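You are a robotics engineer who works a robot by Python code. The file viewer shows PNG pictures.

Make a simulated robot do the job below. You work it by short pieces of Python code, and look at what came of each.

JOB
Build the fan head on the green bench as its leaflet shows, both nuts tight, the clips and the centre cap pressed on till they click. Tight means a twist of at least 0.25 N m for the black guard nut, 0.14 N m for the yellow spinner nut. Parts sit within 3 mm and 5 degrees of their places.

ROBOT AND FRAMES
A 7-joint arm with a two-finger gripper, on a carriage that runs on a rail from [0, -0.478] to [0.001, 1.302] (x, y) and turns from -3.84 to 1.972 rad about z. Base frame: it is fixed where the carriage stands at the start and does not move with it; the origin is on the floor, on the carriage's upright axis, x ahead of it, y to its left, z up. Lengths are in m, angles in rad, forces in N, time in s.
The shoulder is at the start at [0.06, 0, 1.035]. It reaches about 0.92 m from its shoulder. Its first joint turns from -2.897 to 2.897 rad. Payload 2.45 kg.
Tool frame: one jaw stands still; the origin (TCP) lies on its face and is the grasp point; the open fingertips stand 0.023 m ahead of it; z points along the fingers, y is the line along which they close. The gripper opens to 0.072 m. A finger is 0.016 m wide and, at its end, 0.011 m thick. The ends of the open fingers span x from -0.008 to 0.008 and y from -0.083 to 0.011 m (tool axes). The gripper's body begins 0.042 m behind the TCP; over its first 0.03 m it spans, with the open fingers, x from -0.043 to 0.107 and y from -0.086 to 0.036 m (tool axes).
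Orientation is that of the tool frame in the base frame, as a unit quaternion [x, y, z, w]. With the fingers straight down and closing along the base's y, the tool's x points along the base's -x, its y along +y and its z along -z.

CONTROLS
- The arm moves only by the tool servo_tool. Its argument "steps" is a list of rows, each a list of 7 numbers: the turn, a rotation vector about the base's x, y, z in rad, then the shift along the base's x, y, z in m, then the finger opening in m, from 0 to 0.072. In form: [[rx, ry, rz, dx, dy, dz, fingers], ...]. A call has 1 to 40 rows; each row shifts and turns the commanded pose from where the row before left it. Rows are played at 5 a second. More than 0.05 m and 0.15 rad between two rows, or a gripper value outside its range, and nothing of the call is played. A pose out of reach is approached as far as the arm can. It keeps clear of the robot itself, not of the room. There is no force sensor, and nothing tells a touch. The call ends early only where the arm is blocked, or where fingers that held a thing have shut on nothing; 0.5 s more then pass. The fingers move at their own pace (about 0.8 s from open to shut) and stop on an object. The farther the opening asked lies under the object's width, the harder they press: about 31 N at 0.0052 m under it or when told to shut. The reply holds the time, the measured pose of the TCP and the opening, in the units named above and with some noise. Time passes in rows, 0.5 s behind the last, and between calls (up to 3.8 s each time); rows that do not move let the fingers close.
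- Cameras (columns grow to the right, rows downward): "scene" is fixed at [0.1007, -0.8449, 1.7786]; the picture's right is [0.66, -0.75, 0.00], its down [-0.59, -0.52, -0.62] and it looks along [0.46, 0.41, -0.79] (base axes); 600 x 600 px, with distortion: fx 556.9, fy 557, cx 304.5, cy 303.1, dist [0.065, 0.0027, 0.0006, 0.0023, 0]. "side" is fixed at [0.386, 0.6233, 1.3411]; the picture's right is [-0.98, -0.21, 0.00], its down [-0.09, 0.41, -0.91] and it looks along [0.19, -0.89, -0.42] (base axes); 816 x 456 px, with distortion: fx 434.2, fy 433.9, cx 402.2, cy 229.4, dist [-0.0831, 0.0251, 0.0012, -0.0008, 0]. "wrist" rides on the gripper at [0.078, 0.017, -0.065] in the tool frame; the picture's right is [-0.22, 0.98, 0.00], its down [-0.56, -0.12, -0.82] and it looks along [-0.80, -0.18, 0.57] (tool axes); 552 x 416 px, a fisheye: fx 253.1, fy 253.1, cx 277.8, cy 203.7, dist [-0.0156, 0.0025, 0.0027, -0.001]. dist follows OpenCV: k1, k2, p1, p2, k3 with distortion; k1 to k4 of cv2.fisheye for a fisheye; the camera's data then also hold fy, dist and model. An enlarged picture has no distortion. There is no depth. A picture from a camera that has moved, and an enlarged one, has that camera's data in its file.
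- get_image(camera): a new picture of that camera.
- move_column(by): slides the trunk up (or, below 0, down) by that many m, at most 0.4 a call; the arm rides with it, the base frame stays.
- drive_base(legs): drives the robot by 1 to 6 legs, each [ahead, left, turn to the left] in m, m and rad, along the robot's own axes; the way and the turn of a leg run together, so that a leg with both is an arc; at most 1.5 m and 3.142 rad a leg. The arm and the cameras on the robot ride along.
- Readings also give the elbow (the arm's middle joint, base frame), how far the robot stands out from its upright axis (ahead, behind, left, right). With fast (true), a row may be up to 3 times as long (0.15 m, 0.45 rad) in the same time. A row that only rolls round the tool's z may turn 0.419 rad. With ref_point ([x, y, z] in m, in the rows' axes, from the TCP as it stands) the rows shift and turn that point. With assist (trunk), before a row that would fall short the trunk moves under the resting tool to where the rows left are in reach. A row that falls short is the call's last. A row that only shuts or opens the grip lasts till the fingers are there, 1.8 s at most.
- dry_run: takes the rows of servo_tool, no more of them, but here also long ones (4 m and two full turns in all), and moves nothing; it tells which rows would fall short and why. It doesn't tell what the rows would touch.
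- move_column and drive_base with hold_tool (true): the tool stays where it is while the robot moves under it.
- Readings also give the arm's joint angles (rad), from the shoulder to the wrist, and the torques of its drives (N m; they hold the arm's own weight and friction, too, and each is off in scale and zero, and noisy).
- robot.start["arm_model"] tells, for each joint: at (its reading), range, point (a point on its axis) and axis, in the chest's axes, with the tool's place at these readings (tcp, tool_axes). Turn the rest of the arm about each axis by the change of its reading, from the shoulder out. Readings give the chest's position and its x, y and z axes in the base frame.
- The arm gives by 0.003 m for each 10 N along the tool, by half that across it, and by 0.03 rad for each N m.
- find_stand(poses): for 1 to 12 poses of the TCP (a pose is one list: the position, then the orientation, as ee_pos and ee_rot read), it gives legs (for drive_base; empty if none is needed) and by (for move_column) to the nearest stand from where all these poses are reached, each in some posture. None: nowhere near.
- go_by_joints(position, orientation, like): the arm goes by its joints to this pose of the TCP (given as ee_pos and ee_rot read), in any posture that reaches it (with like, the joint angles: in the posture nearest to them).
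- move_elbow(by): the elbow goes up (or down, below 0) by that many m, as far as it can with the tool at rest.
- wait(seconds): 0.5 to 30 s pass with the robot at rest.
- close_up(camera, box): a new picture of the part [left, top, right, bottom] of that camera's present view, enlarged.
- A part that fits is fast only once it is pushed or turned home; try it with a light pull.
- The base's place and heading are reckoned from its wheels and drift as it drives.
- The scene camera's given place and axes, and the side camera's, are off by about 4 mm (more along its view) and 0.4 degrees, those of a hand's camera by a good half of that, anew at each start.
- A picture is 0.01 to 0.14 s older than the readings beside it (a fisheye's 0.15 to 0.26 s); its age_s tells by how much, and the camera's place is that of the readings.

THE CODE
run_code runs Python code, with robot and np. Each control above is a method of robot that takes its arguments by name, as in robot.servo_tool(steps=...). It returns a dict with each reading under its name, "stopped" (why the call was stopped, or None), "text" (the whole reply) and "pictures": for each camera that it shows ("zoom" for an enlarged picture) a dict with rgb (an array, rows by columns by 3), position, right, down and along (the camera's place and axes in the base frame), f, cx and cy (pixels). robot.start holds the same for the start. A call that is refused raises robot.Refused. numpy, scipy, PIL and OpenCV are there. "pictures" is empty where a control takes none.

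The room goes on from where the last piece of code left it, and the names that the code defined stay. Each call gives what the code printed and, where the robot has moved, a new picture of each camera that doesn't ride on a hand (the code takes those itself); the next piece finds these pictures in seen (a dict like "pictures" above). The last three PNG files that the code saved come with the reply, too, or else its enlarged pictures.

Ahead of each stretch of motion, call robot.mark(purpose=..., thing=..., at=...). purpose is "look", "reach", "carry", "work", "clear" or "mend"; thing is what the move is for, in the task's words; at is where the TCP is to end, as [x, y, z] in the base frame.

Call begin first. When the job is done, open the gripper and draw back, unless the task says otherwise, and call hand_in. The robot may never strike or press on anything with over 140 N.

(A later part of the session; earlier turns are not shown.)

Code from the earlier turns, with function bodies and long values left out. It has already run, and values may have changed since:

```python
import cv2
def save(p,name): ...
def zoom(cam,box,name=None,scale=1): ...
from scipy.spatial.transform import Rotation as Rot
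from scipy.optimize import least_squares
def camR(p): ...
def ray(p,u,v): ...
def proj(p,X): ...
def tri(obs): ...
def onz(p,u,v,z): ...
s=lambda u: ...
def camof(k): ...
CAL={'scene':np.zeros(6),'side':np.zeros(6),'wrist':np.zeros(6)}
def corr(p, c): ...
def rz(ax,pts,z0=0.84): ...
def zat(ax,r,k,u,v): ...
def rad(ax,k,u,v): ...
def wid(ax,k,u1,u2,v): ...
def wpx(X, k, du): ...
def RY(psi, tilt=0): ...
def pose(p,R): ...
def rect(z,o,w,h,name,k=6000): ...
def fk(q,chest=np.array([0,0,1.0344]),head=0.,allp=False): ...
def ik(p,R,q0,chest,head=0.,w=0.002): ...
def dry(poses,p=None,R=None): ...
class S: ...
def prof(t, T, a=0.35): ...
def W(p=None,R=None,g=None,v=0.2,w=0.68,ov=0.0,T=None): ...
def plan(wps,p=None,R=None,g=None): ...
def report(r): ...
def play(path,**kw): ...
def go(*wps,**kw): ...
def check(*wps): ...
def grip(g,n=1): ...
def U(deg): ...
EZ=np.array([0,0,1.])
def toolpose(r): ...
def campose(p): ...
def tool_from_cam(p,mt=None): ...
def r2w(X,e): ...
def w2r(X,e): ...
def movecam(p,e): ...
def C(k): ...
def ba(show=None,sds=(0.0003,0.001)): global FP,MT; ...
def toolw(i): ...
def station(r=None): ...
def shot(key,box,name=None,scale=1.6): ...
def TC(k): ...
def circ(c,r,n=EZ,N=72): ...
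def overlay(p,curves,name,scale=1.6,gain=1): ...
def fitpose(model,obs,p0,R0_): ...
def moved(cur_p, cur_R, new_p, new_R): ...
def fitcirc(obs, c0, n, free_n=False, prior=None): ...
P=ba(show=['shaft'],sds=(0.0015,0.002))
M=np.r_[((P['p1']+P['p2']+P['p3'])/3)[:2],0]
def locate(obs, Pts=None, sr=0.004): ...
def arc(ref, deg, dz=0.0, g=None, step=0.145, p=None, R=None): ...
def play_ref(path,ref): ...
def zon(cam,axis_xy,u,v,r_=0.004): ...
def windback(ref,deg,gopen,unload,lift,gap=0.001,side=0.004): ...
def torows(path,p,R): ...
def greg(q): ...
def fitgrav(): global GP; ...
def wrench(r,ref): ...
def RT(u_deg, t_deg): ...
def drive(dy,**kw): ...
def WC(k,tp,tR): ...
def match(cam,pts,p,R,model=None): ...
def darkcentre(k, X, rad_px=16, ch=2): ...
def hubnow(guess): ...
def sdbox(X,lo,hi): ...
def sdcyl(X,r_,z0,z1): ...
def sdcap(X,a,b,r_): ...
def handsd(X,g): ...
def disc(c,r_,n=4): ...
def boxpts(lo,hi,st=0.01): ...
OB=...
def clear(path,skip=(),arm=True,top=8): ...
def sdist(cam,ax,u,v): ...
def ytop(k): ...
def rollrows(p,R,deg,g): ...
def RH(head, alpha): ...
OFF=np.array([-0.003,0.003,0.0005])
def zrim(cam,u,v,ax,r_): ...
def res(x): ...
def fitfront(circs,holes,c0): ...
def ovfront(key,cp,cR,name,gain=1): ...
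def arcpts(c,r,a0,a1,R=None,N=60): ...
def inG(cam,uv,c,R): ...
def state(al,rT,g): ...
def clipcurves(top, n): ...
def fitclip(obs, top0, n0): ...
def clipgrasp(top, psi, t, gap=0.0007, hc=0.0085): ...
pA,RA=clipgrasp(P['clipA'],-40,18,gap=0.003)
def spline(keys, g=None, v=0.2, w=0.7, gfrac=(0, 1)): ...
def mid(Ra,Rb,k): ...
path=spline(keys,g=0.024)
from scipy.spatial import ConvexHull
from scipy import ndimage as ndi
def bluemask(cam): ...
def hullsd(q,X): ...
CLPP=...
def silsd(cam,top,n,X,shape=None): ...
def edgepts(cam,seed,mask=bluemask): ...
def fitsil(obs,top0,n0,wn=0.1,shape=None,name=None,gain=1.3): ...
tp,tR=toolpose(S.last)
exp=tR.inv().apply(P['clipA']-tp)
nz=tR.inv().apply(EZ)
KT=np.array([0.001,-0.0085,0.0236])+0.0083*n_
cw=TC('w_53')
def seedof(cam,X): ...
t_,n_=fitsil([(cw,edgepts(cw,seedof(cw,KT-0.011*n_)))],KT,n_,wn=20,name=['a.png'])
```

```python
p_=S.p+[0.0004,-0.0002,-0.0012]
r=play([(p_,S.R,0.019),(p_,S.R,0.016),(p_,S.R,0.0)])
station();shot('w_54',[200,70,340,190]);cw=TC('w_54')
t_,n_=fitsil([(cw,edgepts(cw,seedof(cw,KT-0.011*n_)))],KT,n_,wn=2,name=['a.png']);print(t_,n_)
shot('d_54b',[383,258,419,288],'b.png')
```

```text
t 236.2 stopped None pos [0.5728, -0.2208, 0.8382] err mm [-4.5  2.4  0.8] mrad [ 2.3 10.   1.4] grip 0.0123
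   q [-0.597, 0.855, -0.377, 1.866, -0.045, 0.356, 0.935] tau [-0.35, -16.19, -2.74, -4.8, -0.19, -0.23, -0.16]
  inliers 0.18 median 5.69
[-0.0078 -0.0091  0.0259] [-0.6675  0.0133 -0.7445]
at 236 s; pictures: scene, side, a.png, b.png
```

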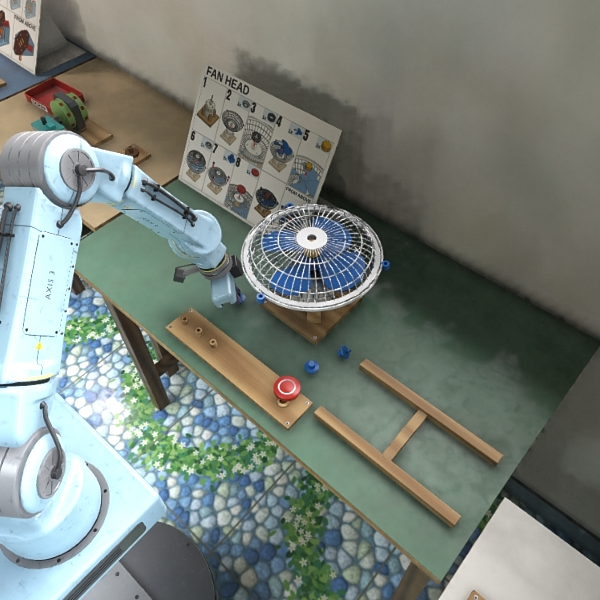

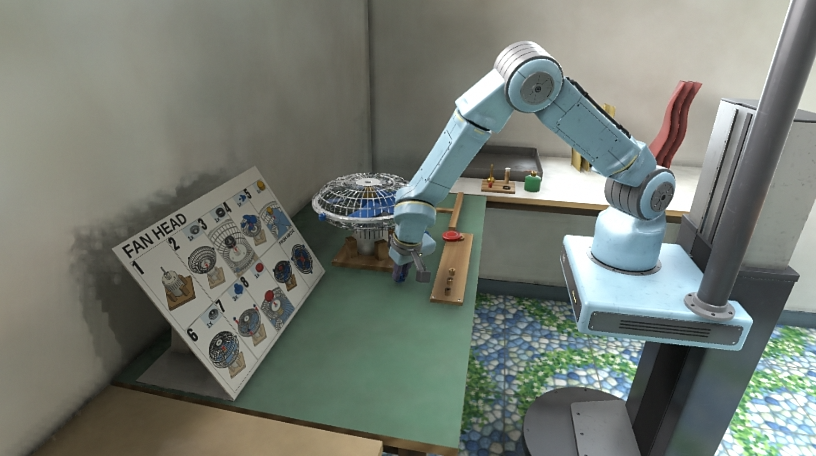

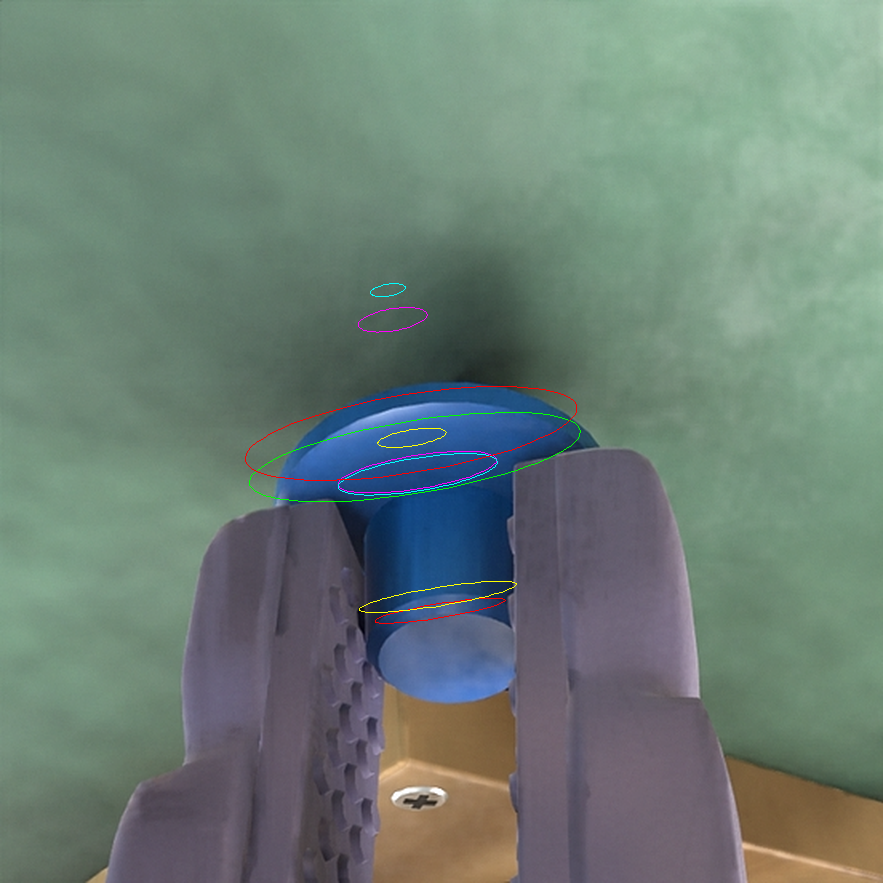

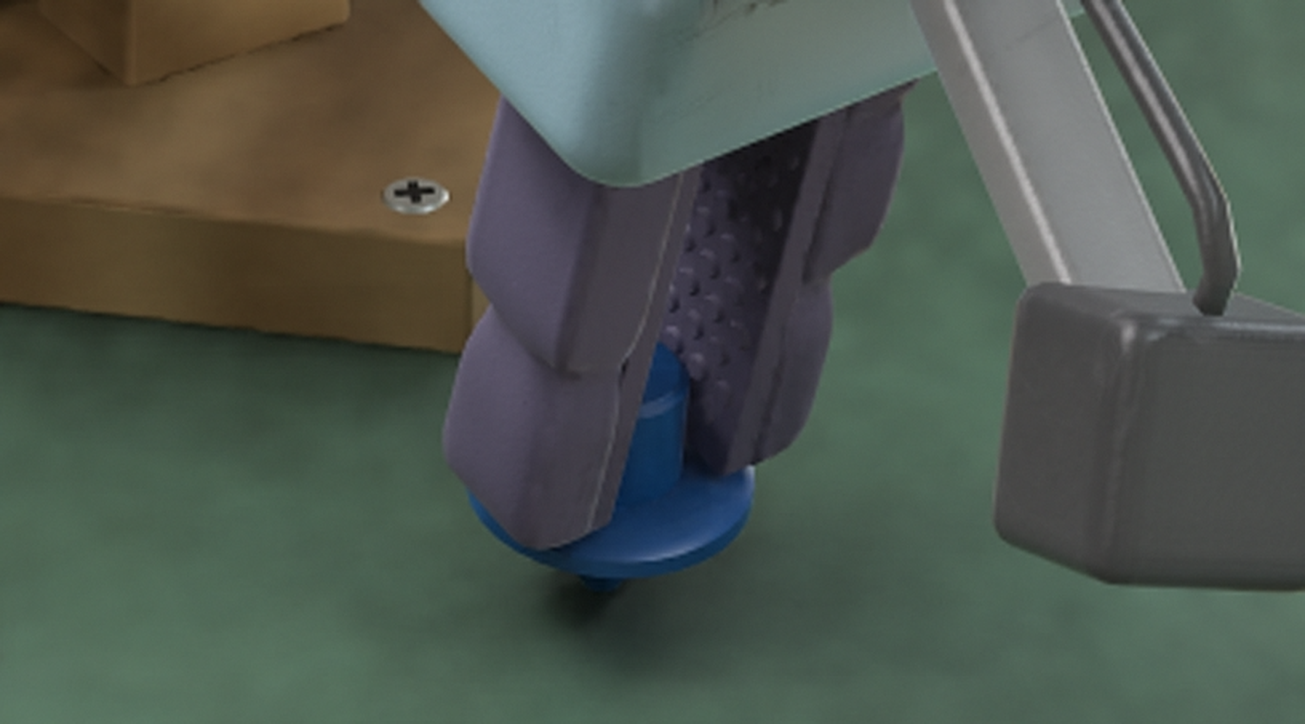

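```python
def refine_edges(cam,top,n,rings,search=5,hide=None,thr=2.0):
    # finds the strongest colour edge near each visible piece of the model's circles
    im=ndi.gaussian_filter(np.sqrt(cam['rgb'].astype(float))*16,(0.9,0.9,0));o=np.array(cam['position']);obs=[]
    for h,r_,side in rings:
        c=top-h*n;X=circ(c,r_,n,N=90)[:-1];q=proj(cam,X);v=o-c;v-=n*(v@n);v/=np.linalg.norm(v);pts=[]
        for i in range(len(X)):
            if (X[i]-c)@v/r_<side or (hide and hide(o,X[i])): continue
            t=q[(i+1)%len(q)]-q[i-1];t/=np.linalg.norm(t);nn=np.array([t[1],-t[0]]);d=np.arange(-search,search+.01,0.25)
            pr=np.mean([[ndi.map_coordinates(im[...,k],(q[i]+j*t+np.outer(d,nn)).T[::-1],order=1) for k in range(3)] for j in (-2,-1,0,1,2)],axis=0)
            gm=np.linalg.norm(np.gradient(pr,0.25,axis=1),axis=0);gm=ndi.gaussian_filter1d(gm,2);j=np.argmax(gm)
            if gm[j]>thr and 0<j<len(d)-1: pts.append(tuple((q[i]+d[j]*nn+0.5)*1.6-0.5))
        obs.append((cam,h,r_,pts))
    return obs
def fitclip(obs,top0,n0,wn=0.1,quiet=False):
    n0=np.array(n0,float)/np.linalg.norm(n0)
    def res(x):
        n=Rot.from_rotvec(x[3:]).apply(n0);r_=[]
        for cam,h,rad_,pts in obs:
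            c=x[:3]-h*n
            if not len(pts): continue
            if rad_==0: r_+=list(proj(cam,c)[0]-s(np.array(pts[0],float)));continue
            q=proj(cam,circ(c,rad_,n,N=360));uv=s(np.array(pts,float));j=np.argmin(np.linalg.norm(((q[:-1]+q[1:])/2)[None]-uv[:,None],axis=2),axis=1);t=q[j+1]-q[j];e=uv-q[j]
            r_+=list((t[:,0]*e[:,1]-t[:,1]*e[:,0])/np.linalg.norm(t,axis=1))
        return np.r_[r_,np.tile(x[3:]*wn,10)]
    x=np.r_[top0,0,0,0]
    for fs in (3,0.5): o=least_squares(res,x,x_scale=[.001]*3+[.05]*3,loss='cauchy',f_scale=fs);x=o.x
    if not quiet: print('  n',len(o.fun)-30,'median',np.median(np.abs(o.fun[:-30])).round(2),'inl',np.mean(np.abs(o.fun[:-30])<1).round(2))
    return x[:3],Rot.from_rotvec(x[3:]).apply(n0)
def hidden(g):
    def f(o,X):
        L=X+np.outer(np.linspace(0.0,0.4,60),o-X)
        return min(sdbox(L,[-.008,.0005,-.04],[.008,.0125,.0236]).min(),sdbox(L,[-.008,-g-.0125,-.04],[.008,-g-.0005,.0236]).min())<0.0009
    return f
RINGS=[(0,0.0058,-2),(0.0012,0.007,0.3),(0.013,0.0145,-0.5),(0.015,0.0145,0.3)]
def clipin(cam,t0,n0,g,name=None,wn=0.1,first=5):
    for k,se in enumerate((first,3,2)): t0,n0=fitclip(refine_edges(cam,t0,n0,RINGS,se,hidden(g)),t0,n0,wn,quiet=k<2)
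    if name: ovclip(cam,t0,n0,name)
    return t0,n0
def ovclip(cam,t0,n0,name,extra=(),gain=1.3): overlay(cam,[circ(t0-h*n0,r_,n0) for part in CLPP for h,r_ in part]+list(extra),name,gain=gain)
print('check on the earlier picture',clipin(TC('w_53'),np.array([-0.0027,-0.0073,0.0169]),nz,0.024),clipin(TC('w_52'),np.array([-0.0029,-0.0104,0.0398]),nz,0.024),nz)
t_,n_=fitclip([(cw,0,0.0058,[(378,660),(452,614),(452,703)]),(cw,0.015,0.0145,[(450,382),(340,412),(295,450),(560,413),(595,443)]),(cw,0.013,0.0145,[(450,403),(340,431),(285,485)])],KT,nz);print(t_,n_)
t_,n_=clipin(cw,t_,n_,0.0123,'a.png');print(t_,n_)
tp,tR=toolpose(S.last);print('world axis',tR.apply(n_),tp+tR.apply(t_))
ovclip(C('d_54b'),tp+tR.apply(t_)+[-0.0012,0.001,0],tR.apply(n_),'b.png')
```

```text
n 154 median 0.3 inl 0.86
  n 175 median 0.3 inl 0.93
check on the earlier picture (array([-0.0025, -0.0073,  0.0165]), array([-0.3036, -0.0158, -0.9527])) (array([-0.0029, -0.0104,  0.0396]), array([-0.3061, -0.0082, -0.952 ])) [-0.3032 -0.0024 -0.9529]
  n 11 median 0.24 inl 0.91
[-0.0028 -0.0067  0.0145] [-0.1336 -0.0046 -0.991 ]
  n 112 median 0.24 inl 0.95
[-0.0023 -0.0065  0.0138] [-0.1461 -0.0071 -0.9892]
world axis [-0.1226  0.0993  0.9875] [ 0.5734 -0.2299  0.8257]
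at 236 s; pictures: a.png, b.png
```

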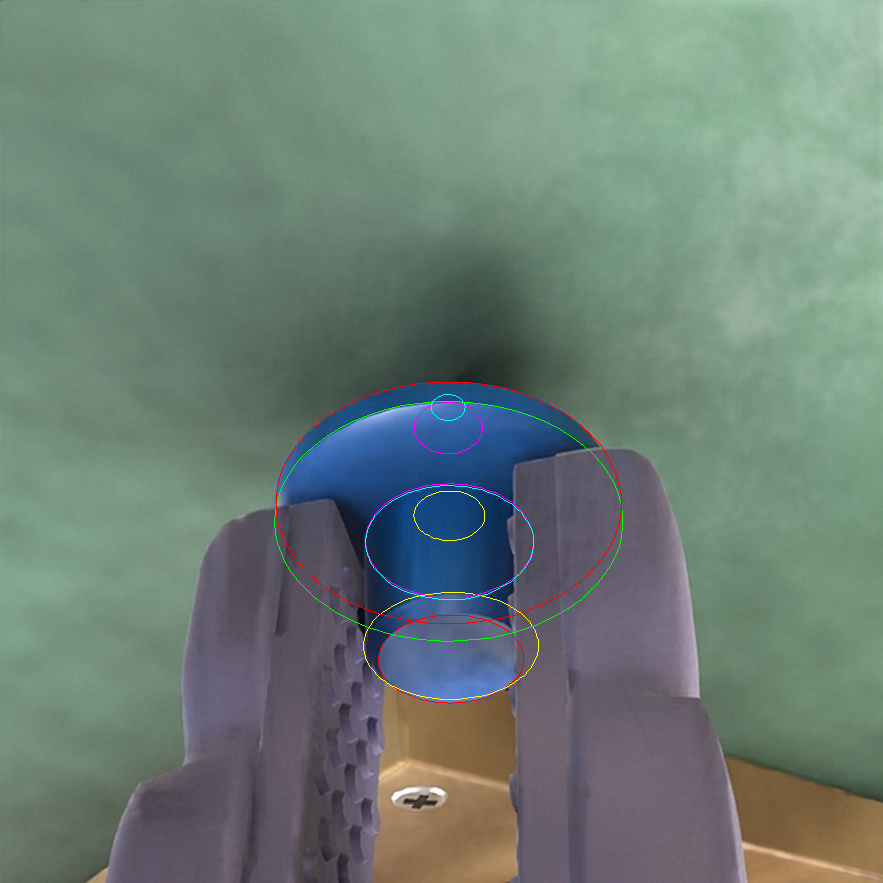

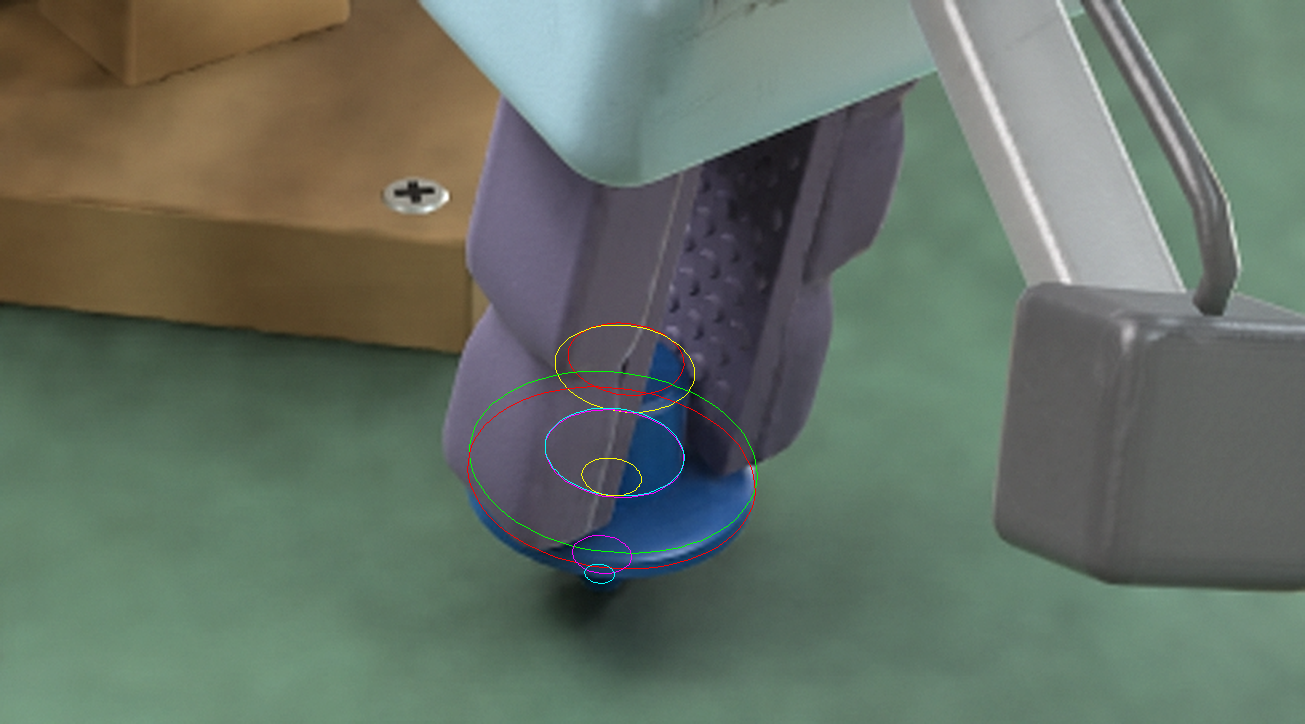

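```python
def upright(n_tool,R):
    a=R.apply(n_tool);c=np.cross(a,EZ);return Rot.from_rotvec(c/np.linalg.norm(c)*np.arccos(np.clip(a@EZ,-1,1)))*R
CT,CN=t_.copy(),n_.copy()
RK=upright(CN,RY(45,-8));pK=P['K1']+0.015*EZ-RK.apply(CT);hK=pK-OFF+[0,0,0.0185]
keys=[(S.p-S.R.apply([0,0,0.065])+0.008*U(131),S.R),(M+0.205*U(122)+[0,0,1.0],mid(S.R,RK,0.2)),(M+0.175*U(90)+[0,0,1.045],mid(S.R,RK,0.65)),(hK+[0,0.002,0.022],mid(S.R,RK,0.97)),(hK,RK)]
path=spline(keys);print(len(path),robot.dry_run(steps=torows(path,S.p,S.R))['text'])
OB.pop('clipA');clear(path)
def heldclear(path,c,rad_):
    print('held:',sorted([(round(1000*(np.linalg.norm(X-(p+OFF+R.apply(c)),axis=1).min()-rad_)),o,i) for i,(p,R,g) in enumerate(path) for o,X in OB.items()])[:10])
heldclear(path,CT-0.014*CN,0.0145)
```

```text
17 every row is in reach
clearances mm: [(('front', 'M'), 13, 16), (('front', 'F'), 16, 16), (('bench', 'F'), 17, 0), (('bench', 'M'), 17, 0), (('rim', 'wrist'), 18, 0), (('rim', 'box'), 18, 0), (('rim', 'flange'), 19, 0), (('rim', 'F'), 22, 16)] q end [-0.11  0.97  0.1   0.88 -0.4   1.38 -1.01]
held: [(2, 'bench', 0), (5, 'rim', 16), (7, 'sock', 16), (8, 'front', 16), (8, 'rim', 15), (9, 'front', 15), (9, 'sock', 15), (17, 'bench', 1), (19, 'front', 14), (25, 'blade', 16)]
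at 236 s; pictures: scene, side
```

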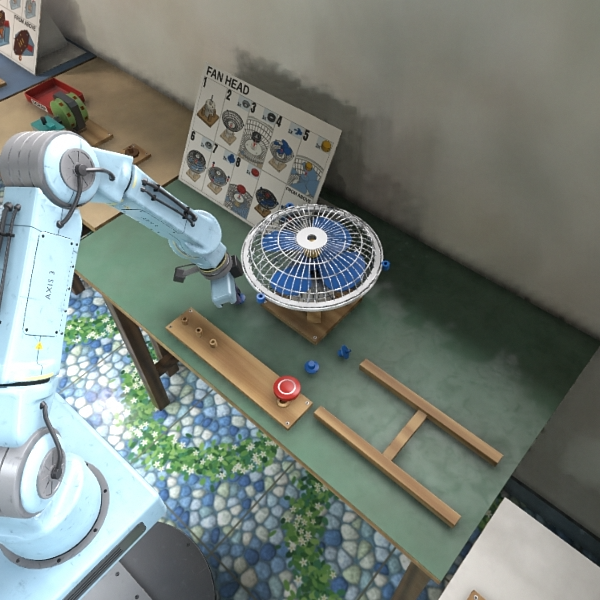

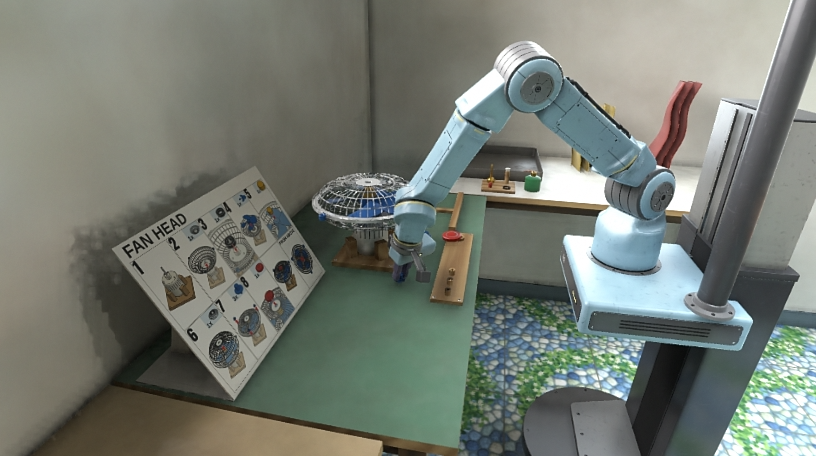

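```python
robot.mark(purpose='carry',thing='first clip',at=list(pK))
r=play(path)
station()
def boxat(camname,X,hw,hh=None):
    cam=seen[camname] if camname in seen else robot.start['pictures'][camname]
    u,v=proj(corr(cam,CAL[camname]),X)[0];hh=hh or hw;return [int(u-hw),int(v-hh),int(u+hw),int(v+hh)]
shot('w_55',[200,70,340,190],'a.png');shot('d_55',boxat('side',P['K1']+[0,0,0.012],24,14),'b.png');shot('s_55',boxat('scene',P['K1']+[0,0,0.012],16),'c.png')
```

```text
t 240.1 stopped None pos [0.7457, -0.2224, 1.0048] err mm [-1.8  4.1  0. ] mrad [-3.2  2.9  4.9] grip 0.0123
   q [-0.108, 0.953, 0.117, 0.908, -0.408, 1.372, -0.995] tau [-0.64, -20.8, 0.56, -9.01, -0.13, -0.25, -0.06]
at 240 s; pictures: scene, side, a.png, b.png, c.png
```

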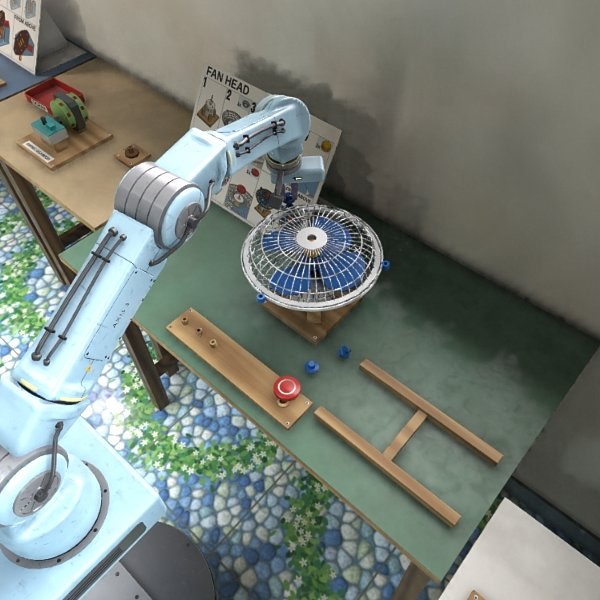

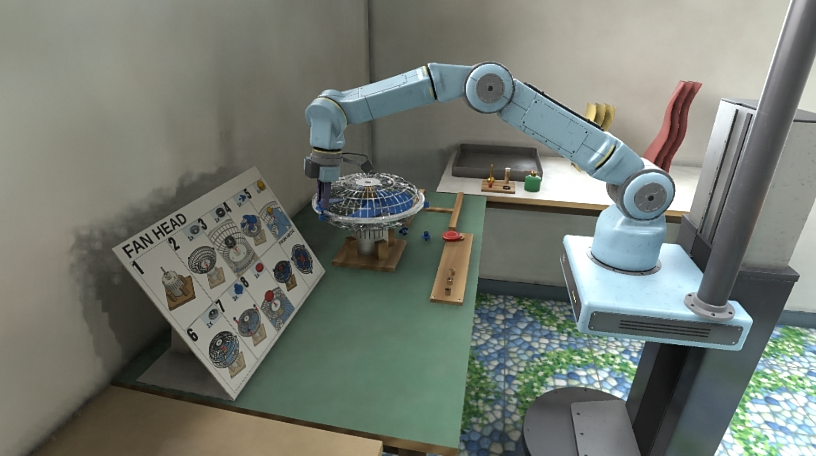

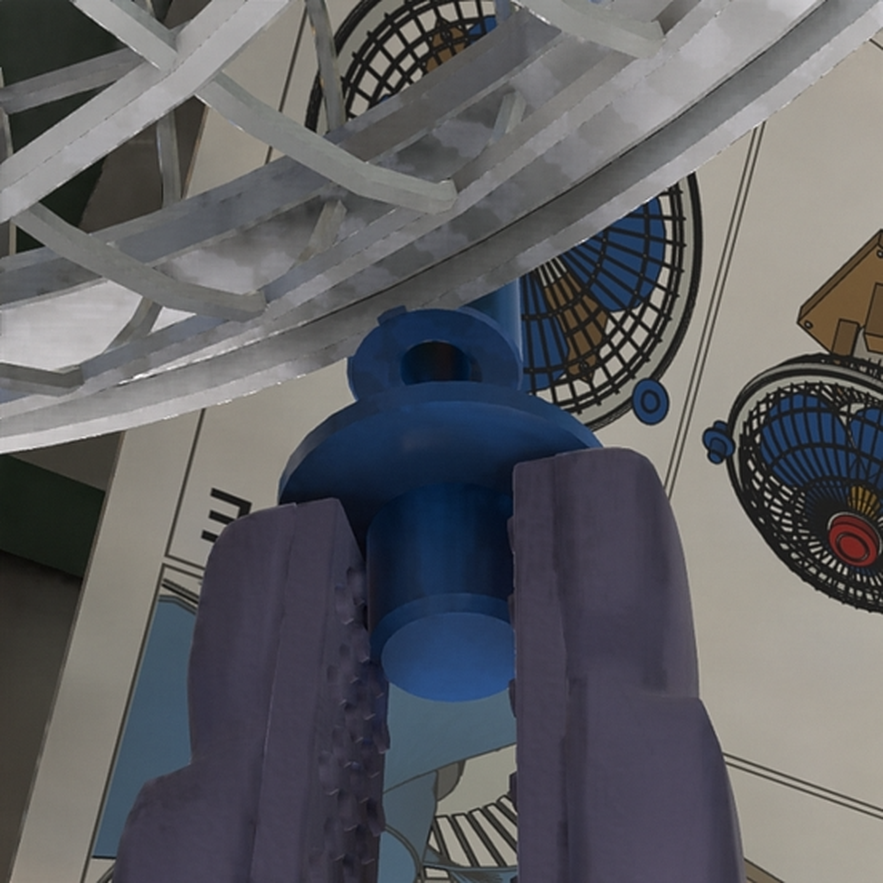

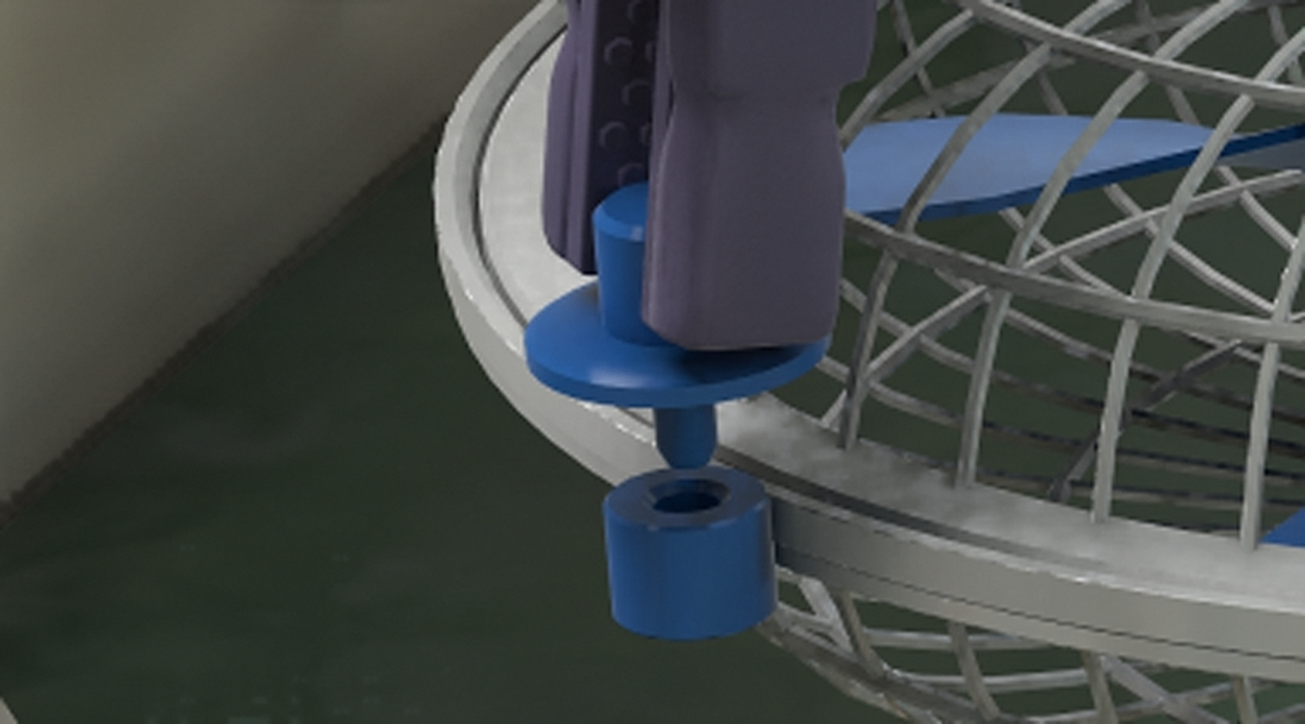

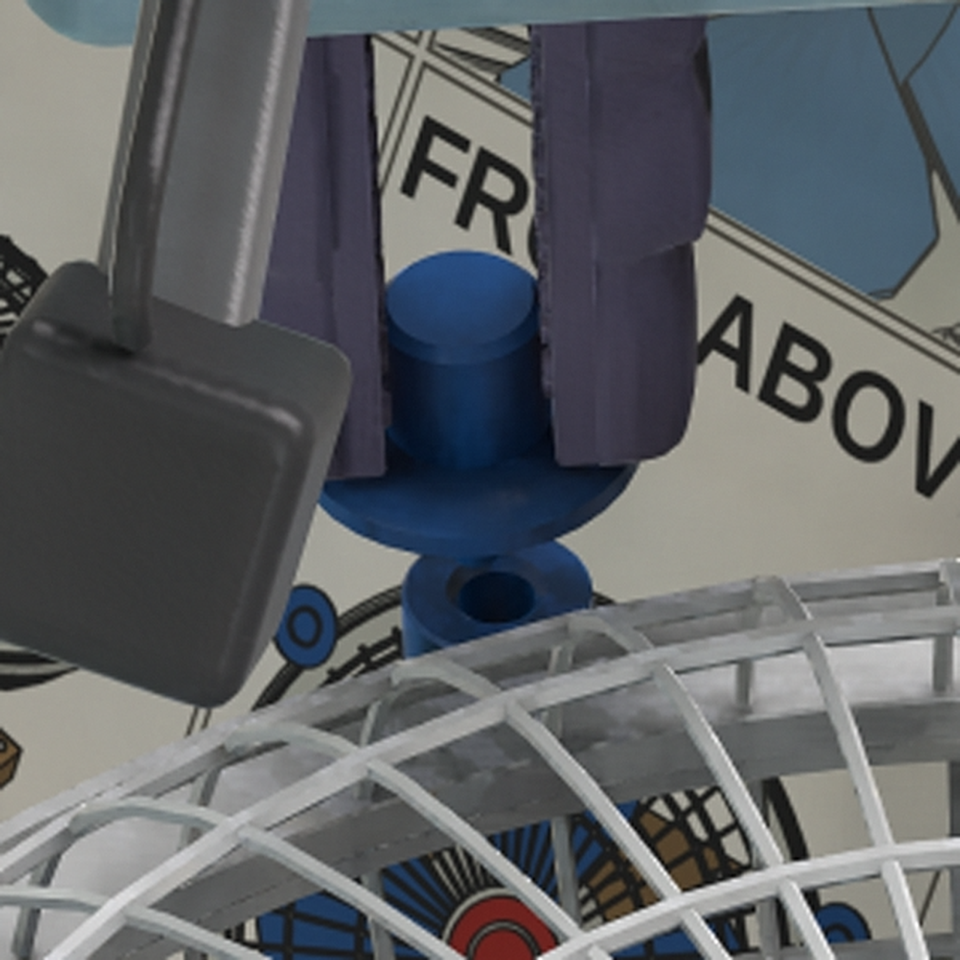

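```python
cs,cd,cw=C('s_55'),C('d_55'),TC('w_55');tp,tR=toolpose(S.last)
K=tri([(cs,s(497),s(592)),(cd,s(686),s(497))]);print('socket',K,P['K1']);K=K[0]
top=tri([(cs,s(461),s(299)),(cd,s(666),s(207))]);print('top',top)
tw,nw=fitclip([(cs,0,0,[(461,299)]),(cd,0.0275,0,[(688,462)]),(cd,0.013,0.0145,[(525,338),(670,388)]),(cd,0.015,0.0145,[(680,405),(826,350)]),(cd,0.0012,0.007,[(594,218)]),(cs,0.015,0.0145,[(475,557),(330,503),(625,490)])],top[0],EZ);print(tw,nw,'tip-socket',tw-0.0275*nw-K)
CT,CN=clipin(cw,CT,CN,0.0123);print(CT,CN,tR.apply(CN))
nz=tR.inv().apply(EZ);kt=fitcirc([(cw,0.008,0,[(349,375),(522,368),(440,309),(380,326),(495,325)])],CT-0.033*CN,nz);print(kt,'tip-socket (wrist)',tR.apply(CT-0.0275*CN-kt))
ovclip(cw,CT,CN,'a.png',[circ(kt,0.008,nz),circ(kt,0.00435,nz)],gain=2)
```

```text
socket (array([ 0.7522, -0.2254,  0.9585]), array([0.0001, 0.0001])) [ 0.7522 -0.2252  0.9584]
top (array([ 0.7511, -0.2233,  0.9897]), array([0.0002, 0.0002]))
  n 12 median 0.08 inl 0.92
[ 0.7509 -0.2236  0.9902] [-0.0149  0.0292  0.9995] tip-socket [-0.0009  0.001   0.0042]
  n 113 median 0.26 inl 0.94
[-0.0024 -0.0063  0.0142] [-0.1369  0.0116 -0.9905] [-0.017   0.0097  0.9998]
  circle res mm [ 0.07 -0.1  -0.02 -0.11  0.15]
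[ 0.0005 -0.0078  0.0472] tip-socket (wrist) [-0.002  -0.0003  0.0056]
at 240 s; pictures: a.png
```

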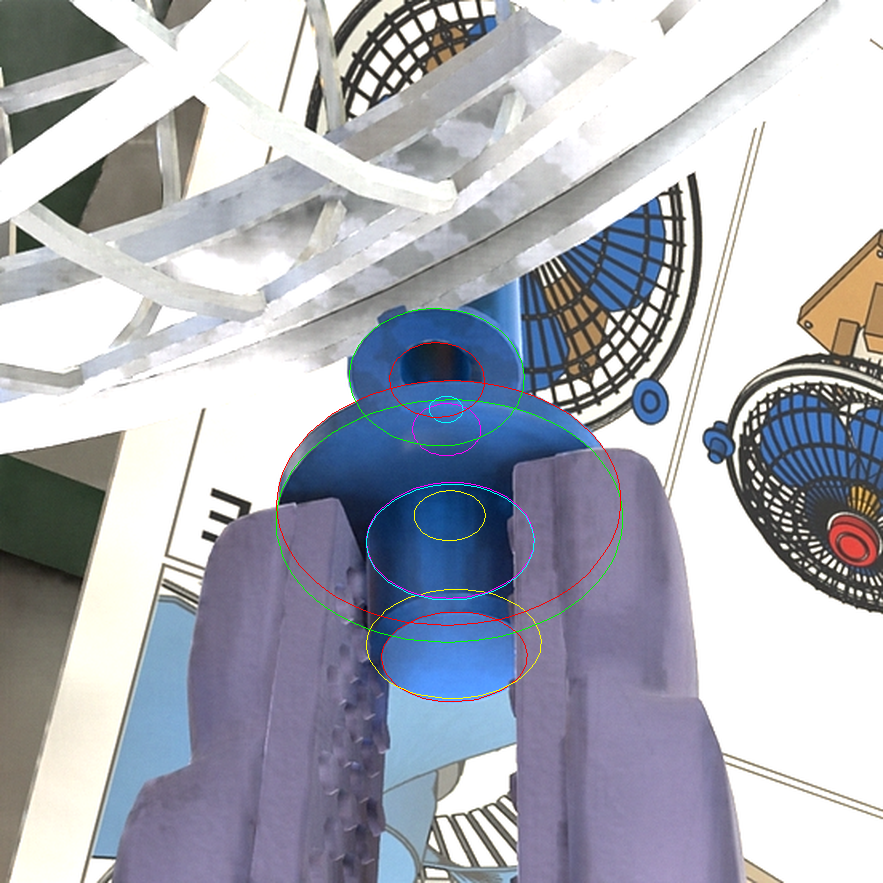

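```python
def correct(tipw,nw,dest):
    # commanded pose that puts the point tipw at dest and the axis nw upright
    c=np.cross(nw,EZ);D=Rot.from_rotvec(c);return np.array(dest)+D.apply(S.p-tipw),D*S.R
tipw=K+[-0.001,0.0008,0.0043];nw=np.array([-0.016,0.02,1.0])
p_,R_=correct(tipw,nw,K+[0,0,0.002])
ref=S.last
r=go(W(p_,R_,v=0.01),W(p_-[0,0,0.006],v=0.012,ov=0.1))
print('dtau',np.round(np.array(r['joint torques'])-ref['joint torques'],2))
station();BD=boxat('side',P['K1']+[0,0,0.012],24,14);BS=boxat('scene',P['K1']+[0,0,0.012],16)
shot('d_56',BD,'b.png');shot('s_56',BS,'c.png')
```

```text
t 242.0 stopped None pos [0.7456, -0.2266, 0.999] err mm [-3.6  1.6  2.5] mrad [-4.2  3.5  6. ] grip 0.0123
   q [-0.098, 0.969, 0.124, 0.897, -0.398, 1.381, -1.007] tau [0.24, -20.33, 1.03, -9.14, -0.12, -0.21, -0.11]
dtau [ 0.88  0.47  0.47 -0.13  0.01  0.04 -0.05]
at 242 s; pictures: scene, side, b.png, c.png
```

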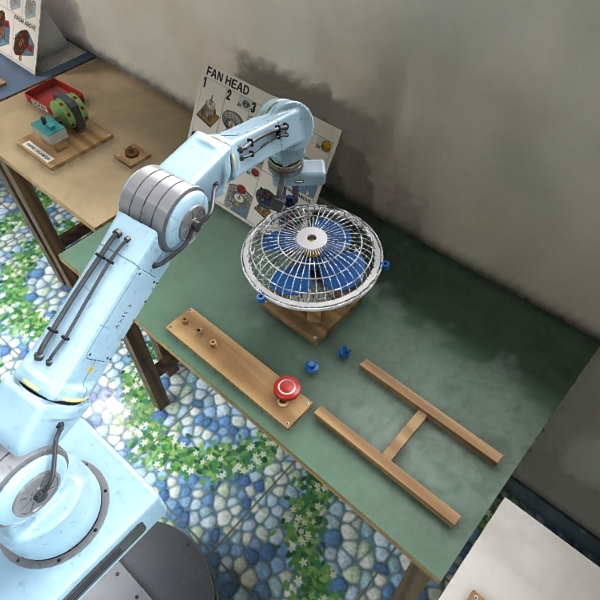

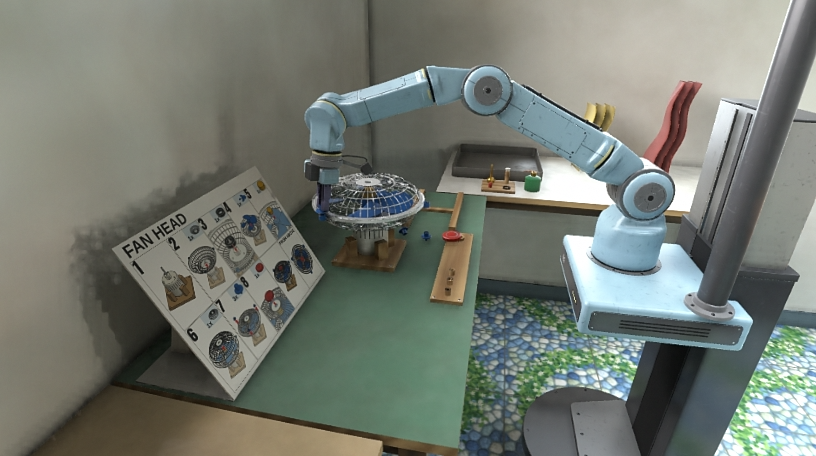

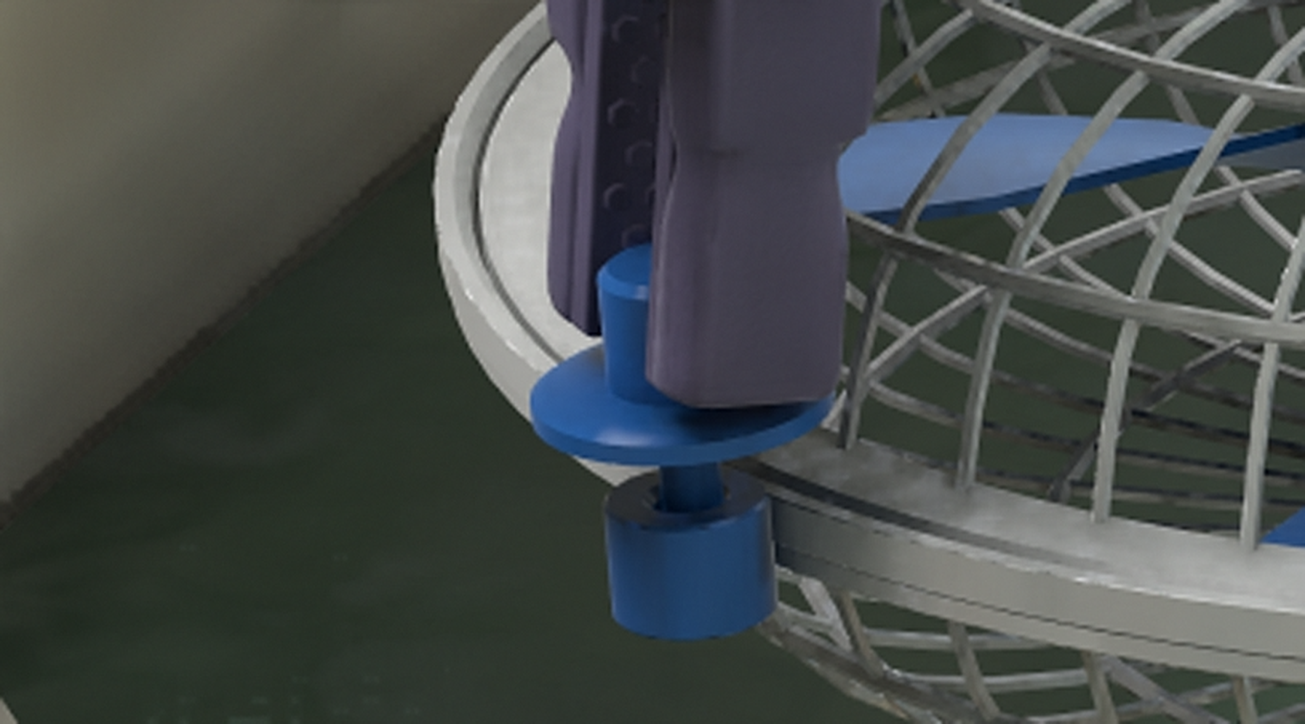

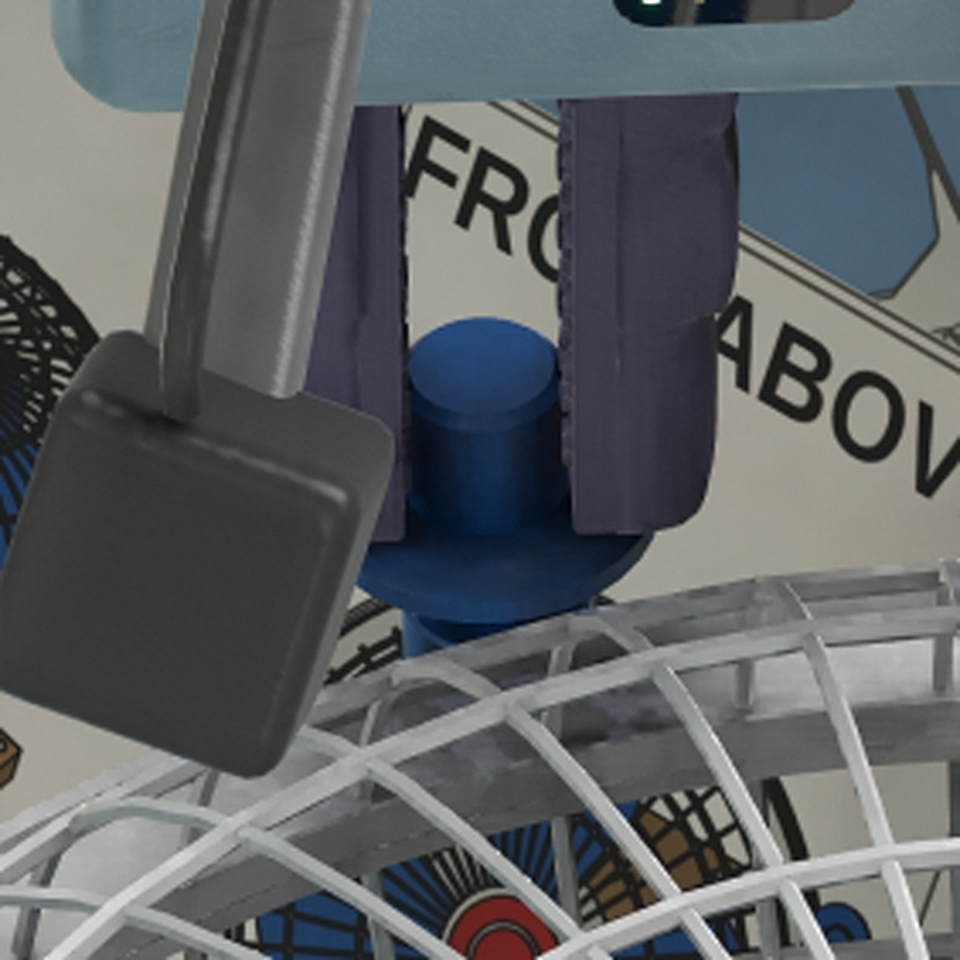

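```python
ref=S.last;robot.mark(purpose='work',thing='first clip',at=list(pK))
r=go(W(S.p+[0.0008,0.0002,-0.013],v=0.015))
print('dtau',np.round(np.array(r['joint torques'])-ref['joint torques'],2));print(wrench(r,ref))
station();shot('d_57',BD,'b.png');shot('w_57',[200,70,340,190],'a.png')
```

```text
t 243.7 stopped None pos [0.7461, -0.2261, 0.9884] err mm [-3.9  1.9  4.9] mrad [-4.2 -0.8  2.1] grip 0.0123
   q [-0.094, 0.979, 0.127, 0.908, -0.389, 1.353, -0.998] tau [-1.18, -17.01, 0.67, -7.46, -0.14, -0.58, -0.12]
dtau [-1.42  3.32 -0.36  1.68 -0.02 -0.37 -0.01]
Traceback (most recent call last):
  File "code112", line 3, in <module>
    print('dtau',np.round(np.array(r['joint torques'])-ref['joint torques'],2));print(wrench(r,ref))
                                                                                      ~~~~~~^^^^^^^
  File "code43", line 21, in wrench
    q=np.array(r['joint angles']);pos,Rt,pts,axs=fk(q,allp=True);c=pos+Rt@ref
                                                                       ~~^~~~
ValueError: matmul: Input operand 1 does not have enough dimensions (has 0, gufunc core with signature (n?,k),(k,m?)->(n?,m?) requires 1)
at 244 s; pictures: scene, side
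```

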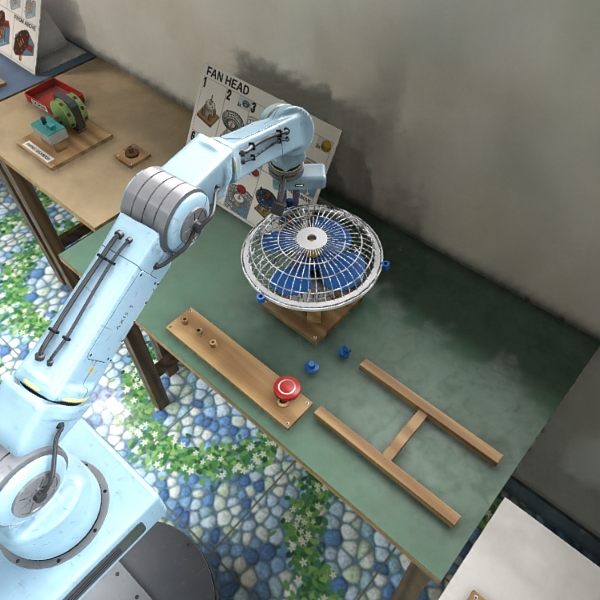

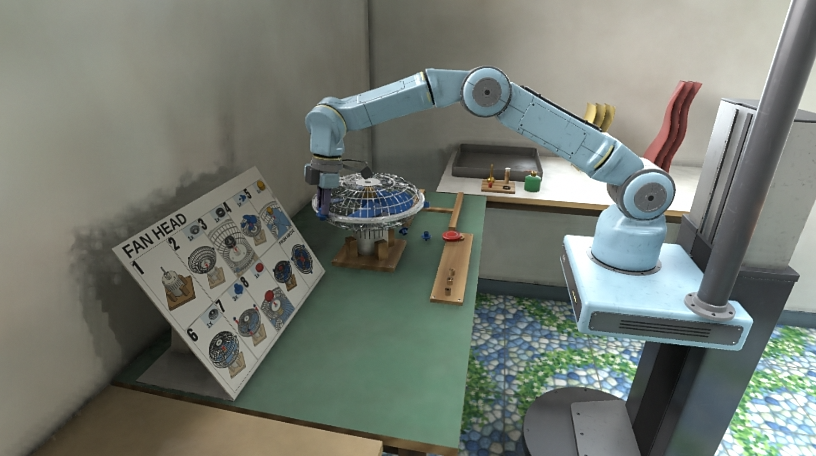

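```python
station();shot('d_57',BD,'b.png');shot('w_57',[200,70,340,190]);shot('s_57',BS,'c.png')
print(CT,CN,clipin(TC('w_57'),CT,CN,0.0123,'a.png'))
```

```text
n 92 median 0.4 inl 0.72
[-0.0024 -0.0063  0.0142] [-0.1369  0.0116 -0.9905] (array([-0.002 , -0.0062,  0.0136]), array([-0.1698,  0.0101, -0.9854]))
at 244 s; pictures: b.png, c.png, a.png
```

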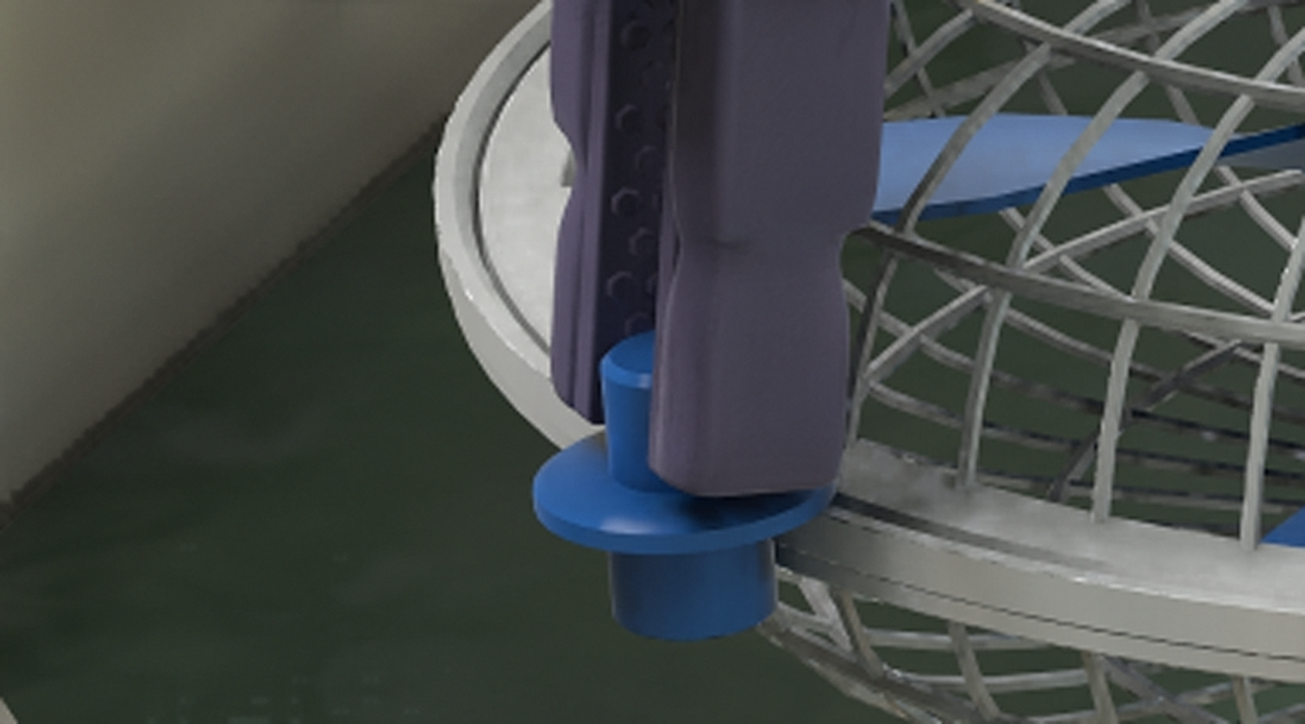

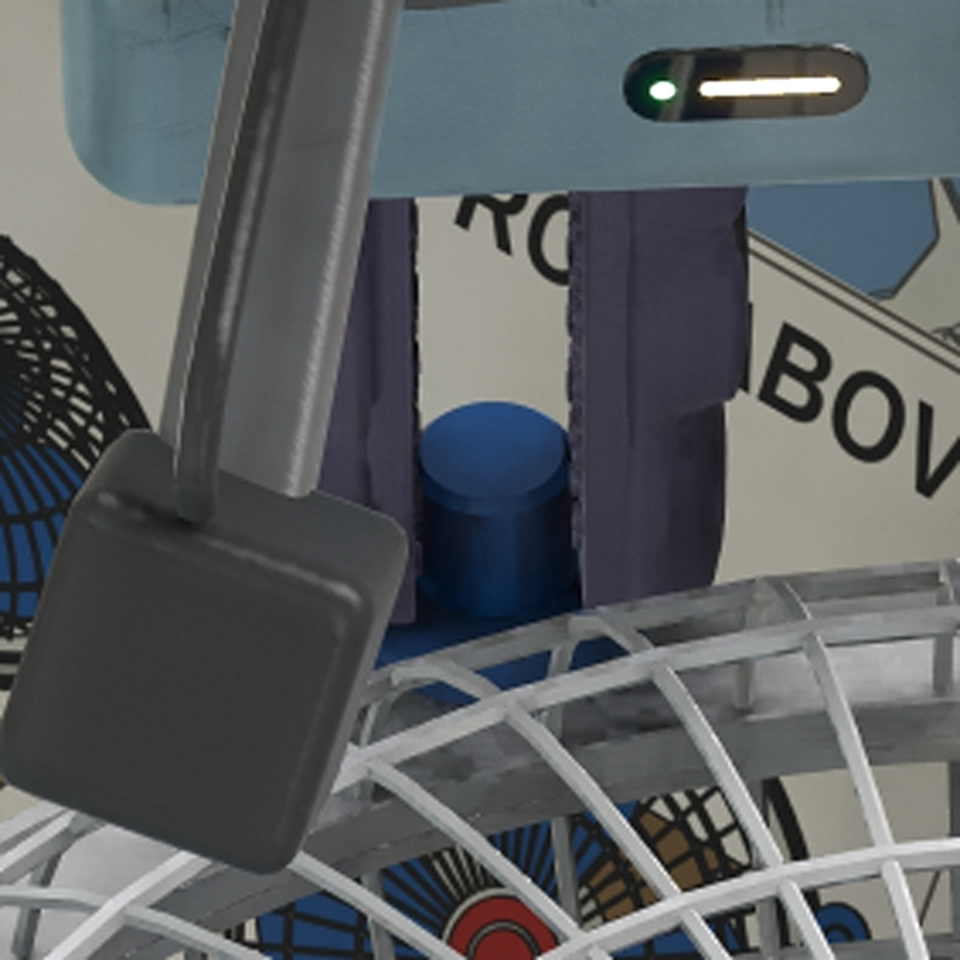

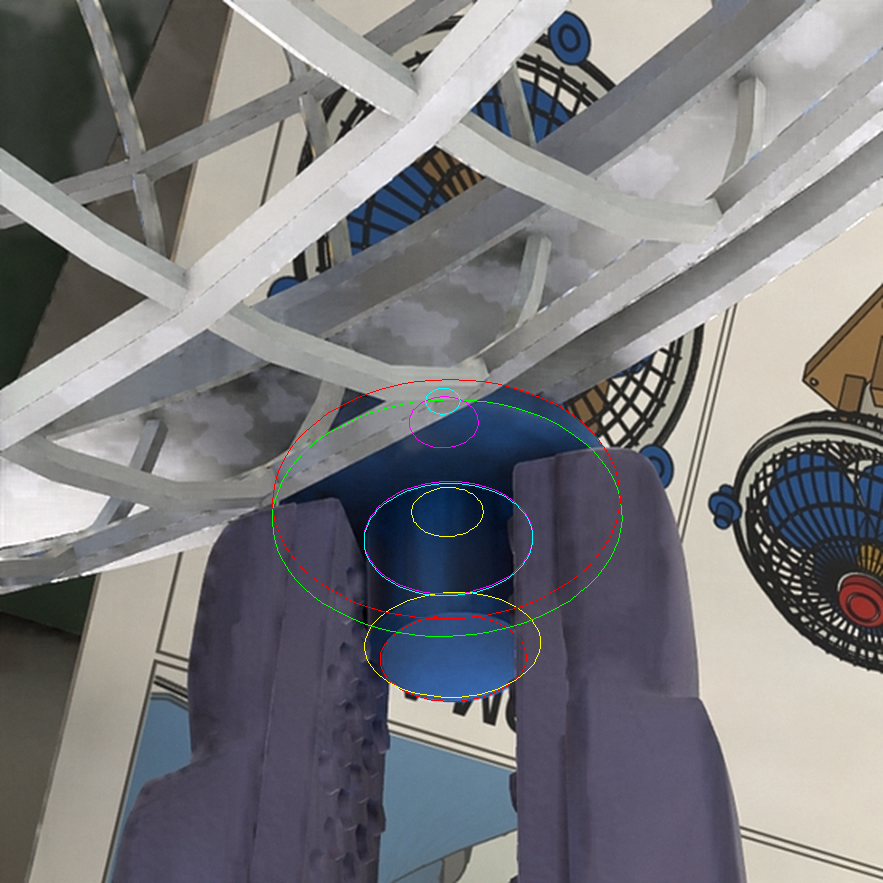

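```python
def discgap(key,K,front):
    # height of the disc's underside above the socket top, from its front edge in a picture
    cam=C(key);f=lambda dz:(proj(cam,circ(K+[0,0,dz],0.0145,N=180))[:,1].max()+0.5)*1.6-0.5
    return (front-f(0))/(f(0.001)-f(0))
print('gap mm',discgap('d_57',K,554))
r=go(W(S.p+[0,0,-0.005],v=0.012))
print('dtau',np.round(np.array(r['joint torques'])-ref['joint torques'],2))
station();shot('d_58',BD,'b.png')
```

```text
gap mm 0.26580335477119754
t 244.8 stopped None pos [0.7459, -0.2261, 0.9883] err mm [-4.1  1.9  9.8] mrad [-3.1 -9.   3.5] grip 0.0123
   q [-0.093, 0.976, 0.129, 0.918, -0.386, 1.337, -0.993] tau [0.15, -12.88, -0.09, -2.94, -0.33, -0.18, -0.03]
dtau [-0.09  7.45 -1.12  6.2  -0.21  0.03  0.08]
at 245 s; pictures: scene, side, b.png
```

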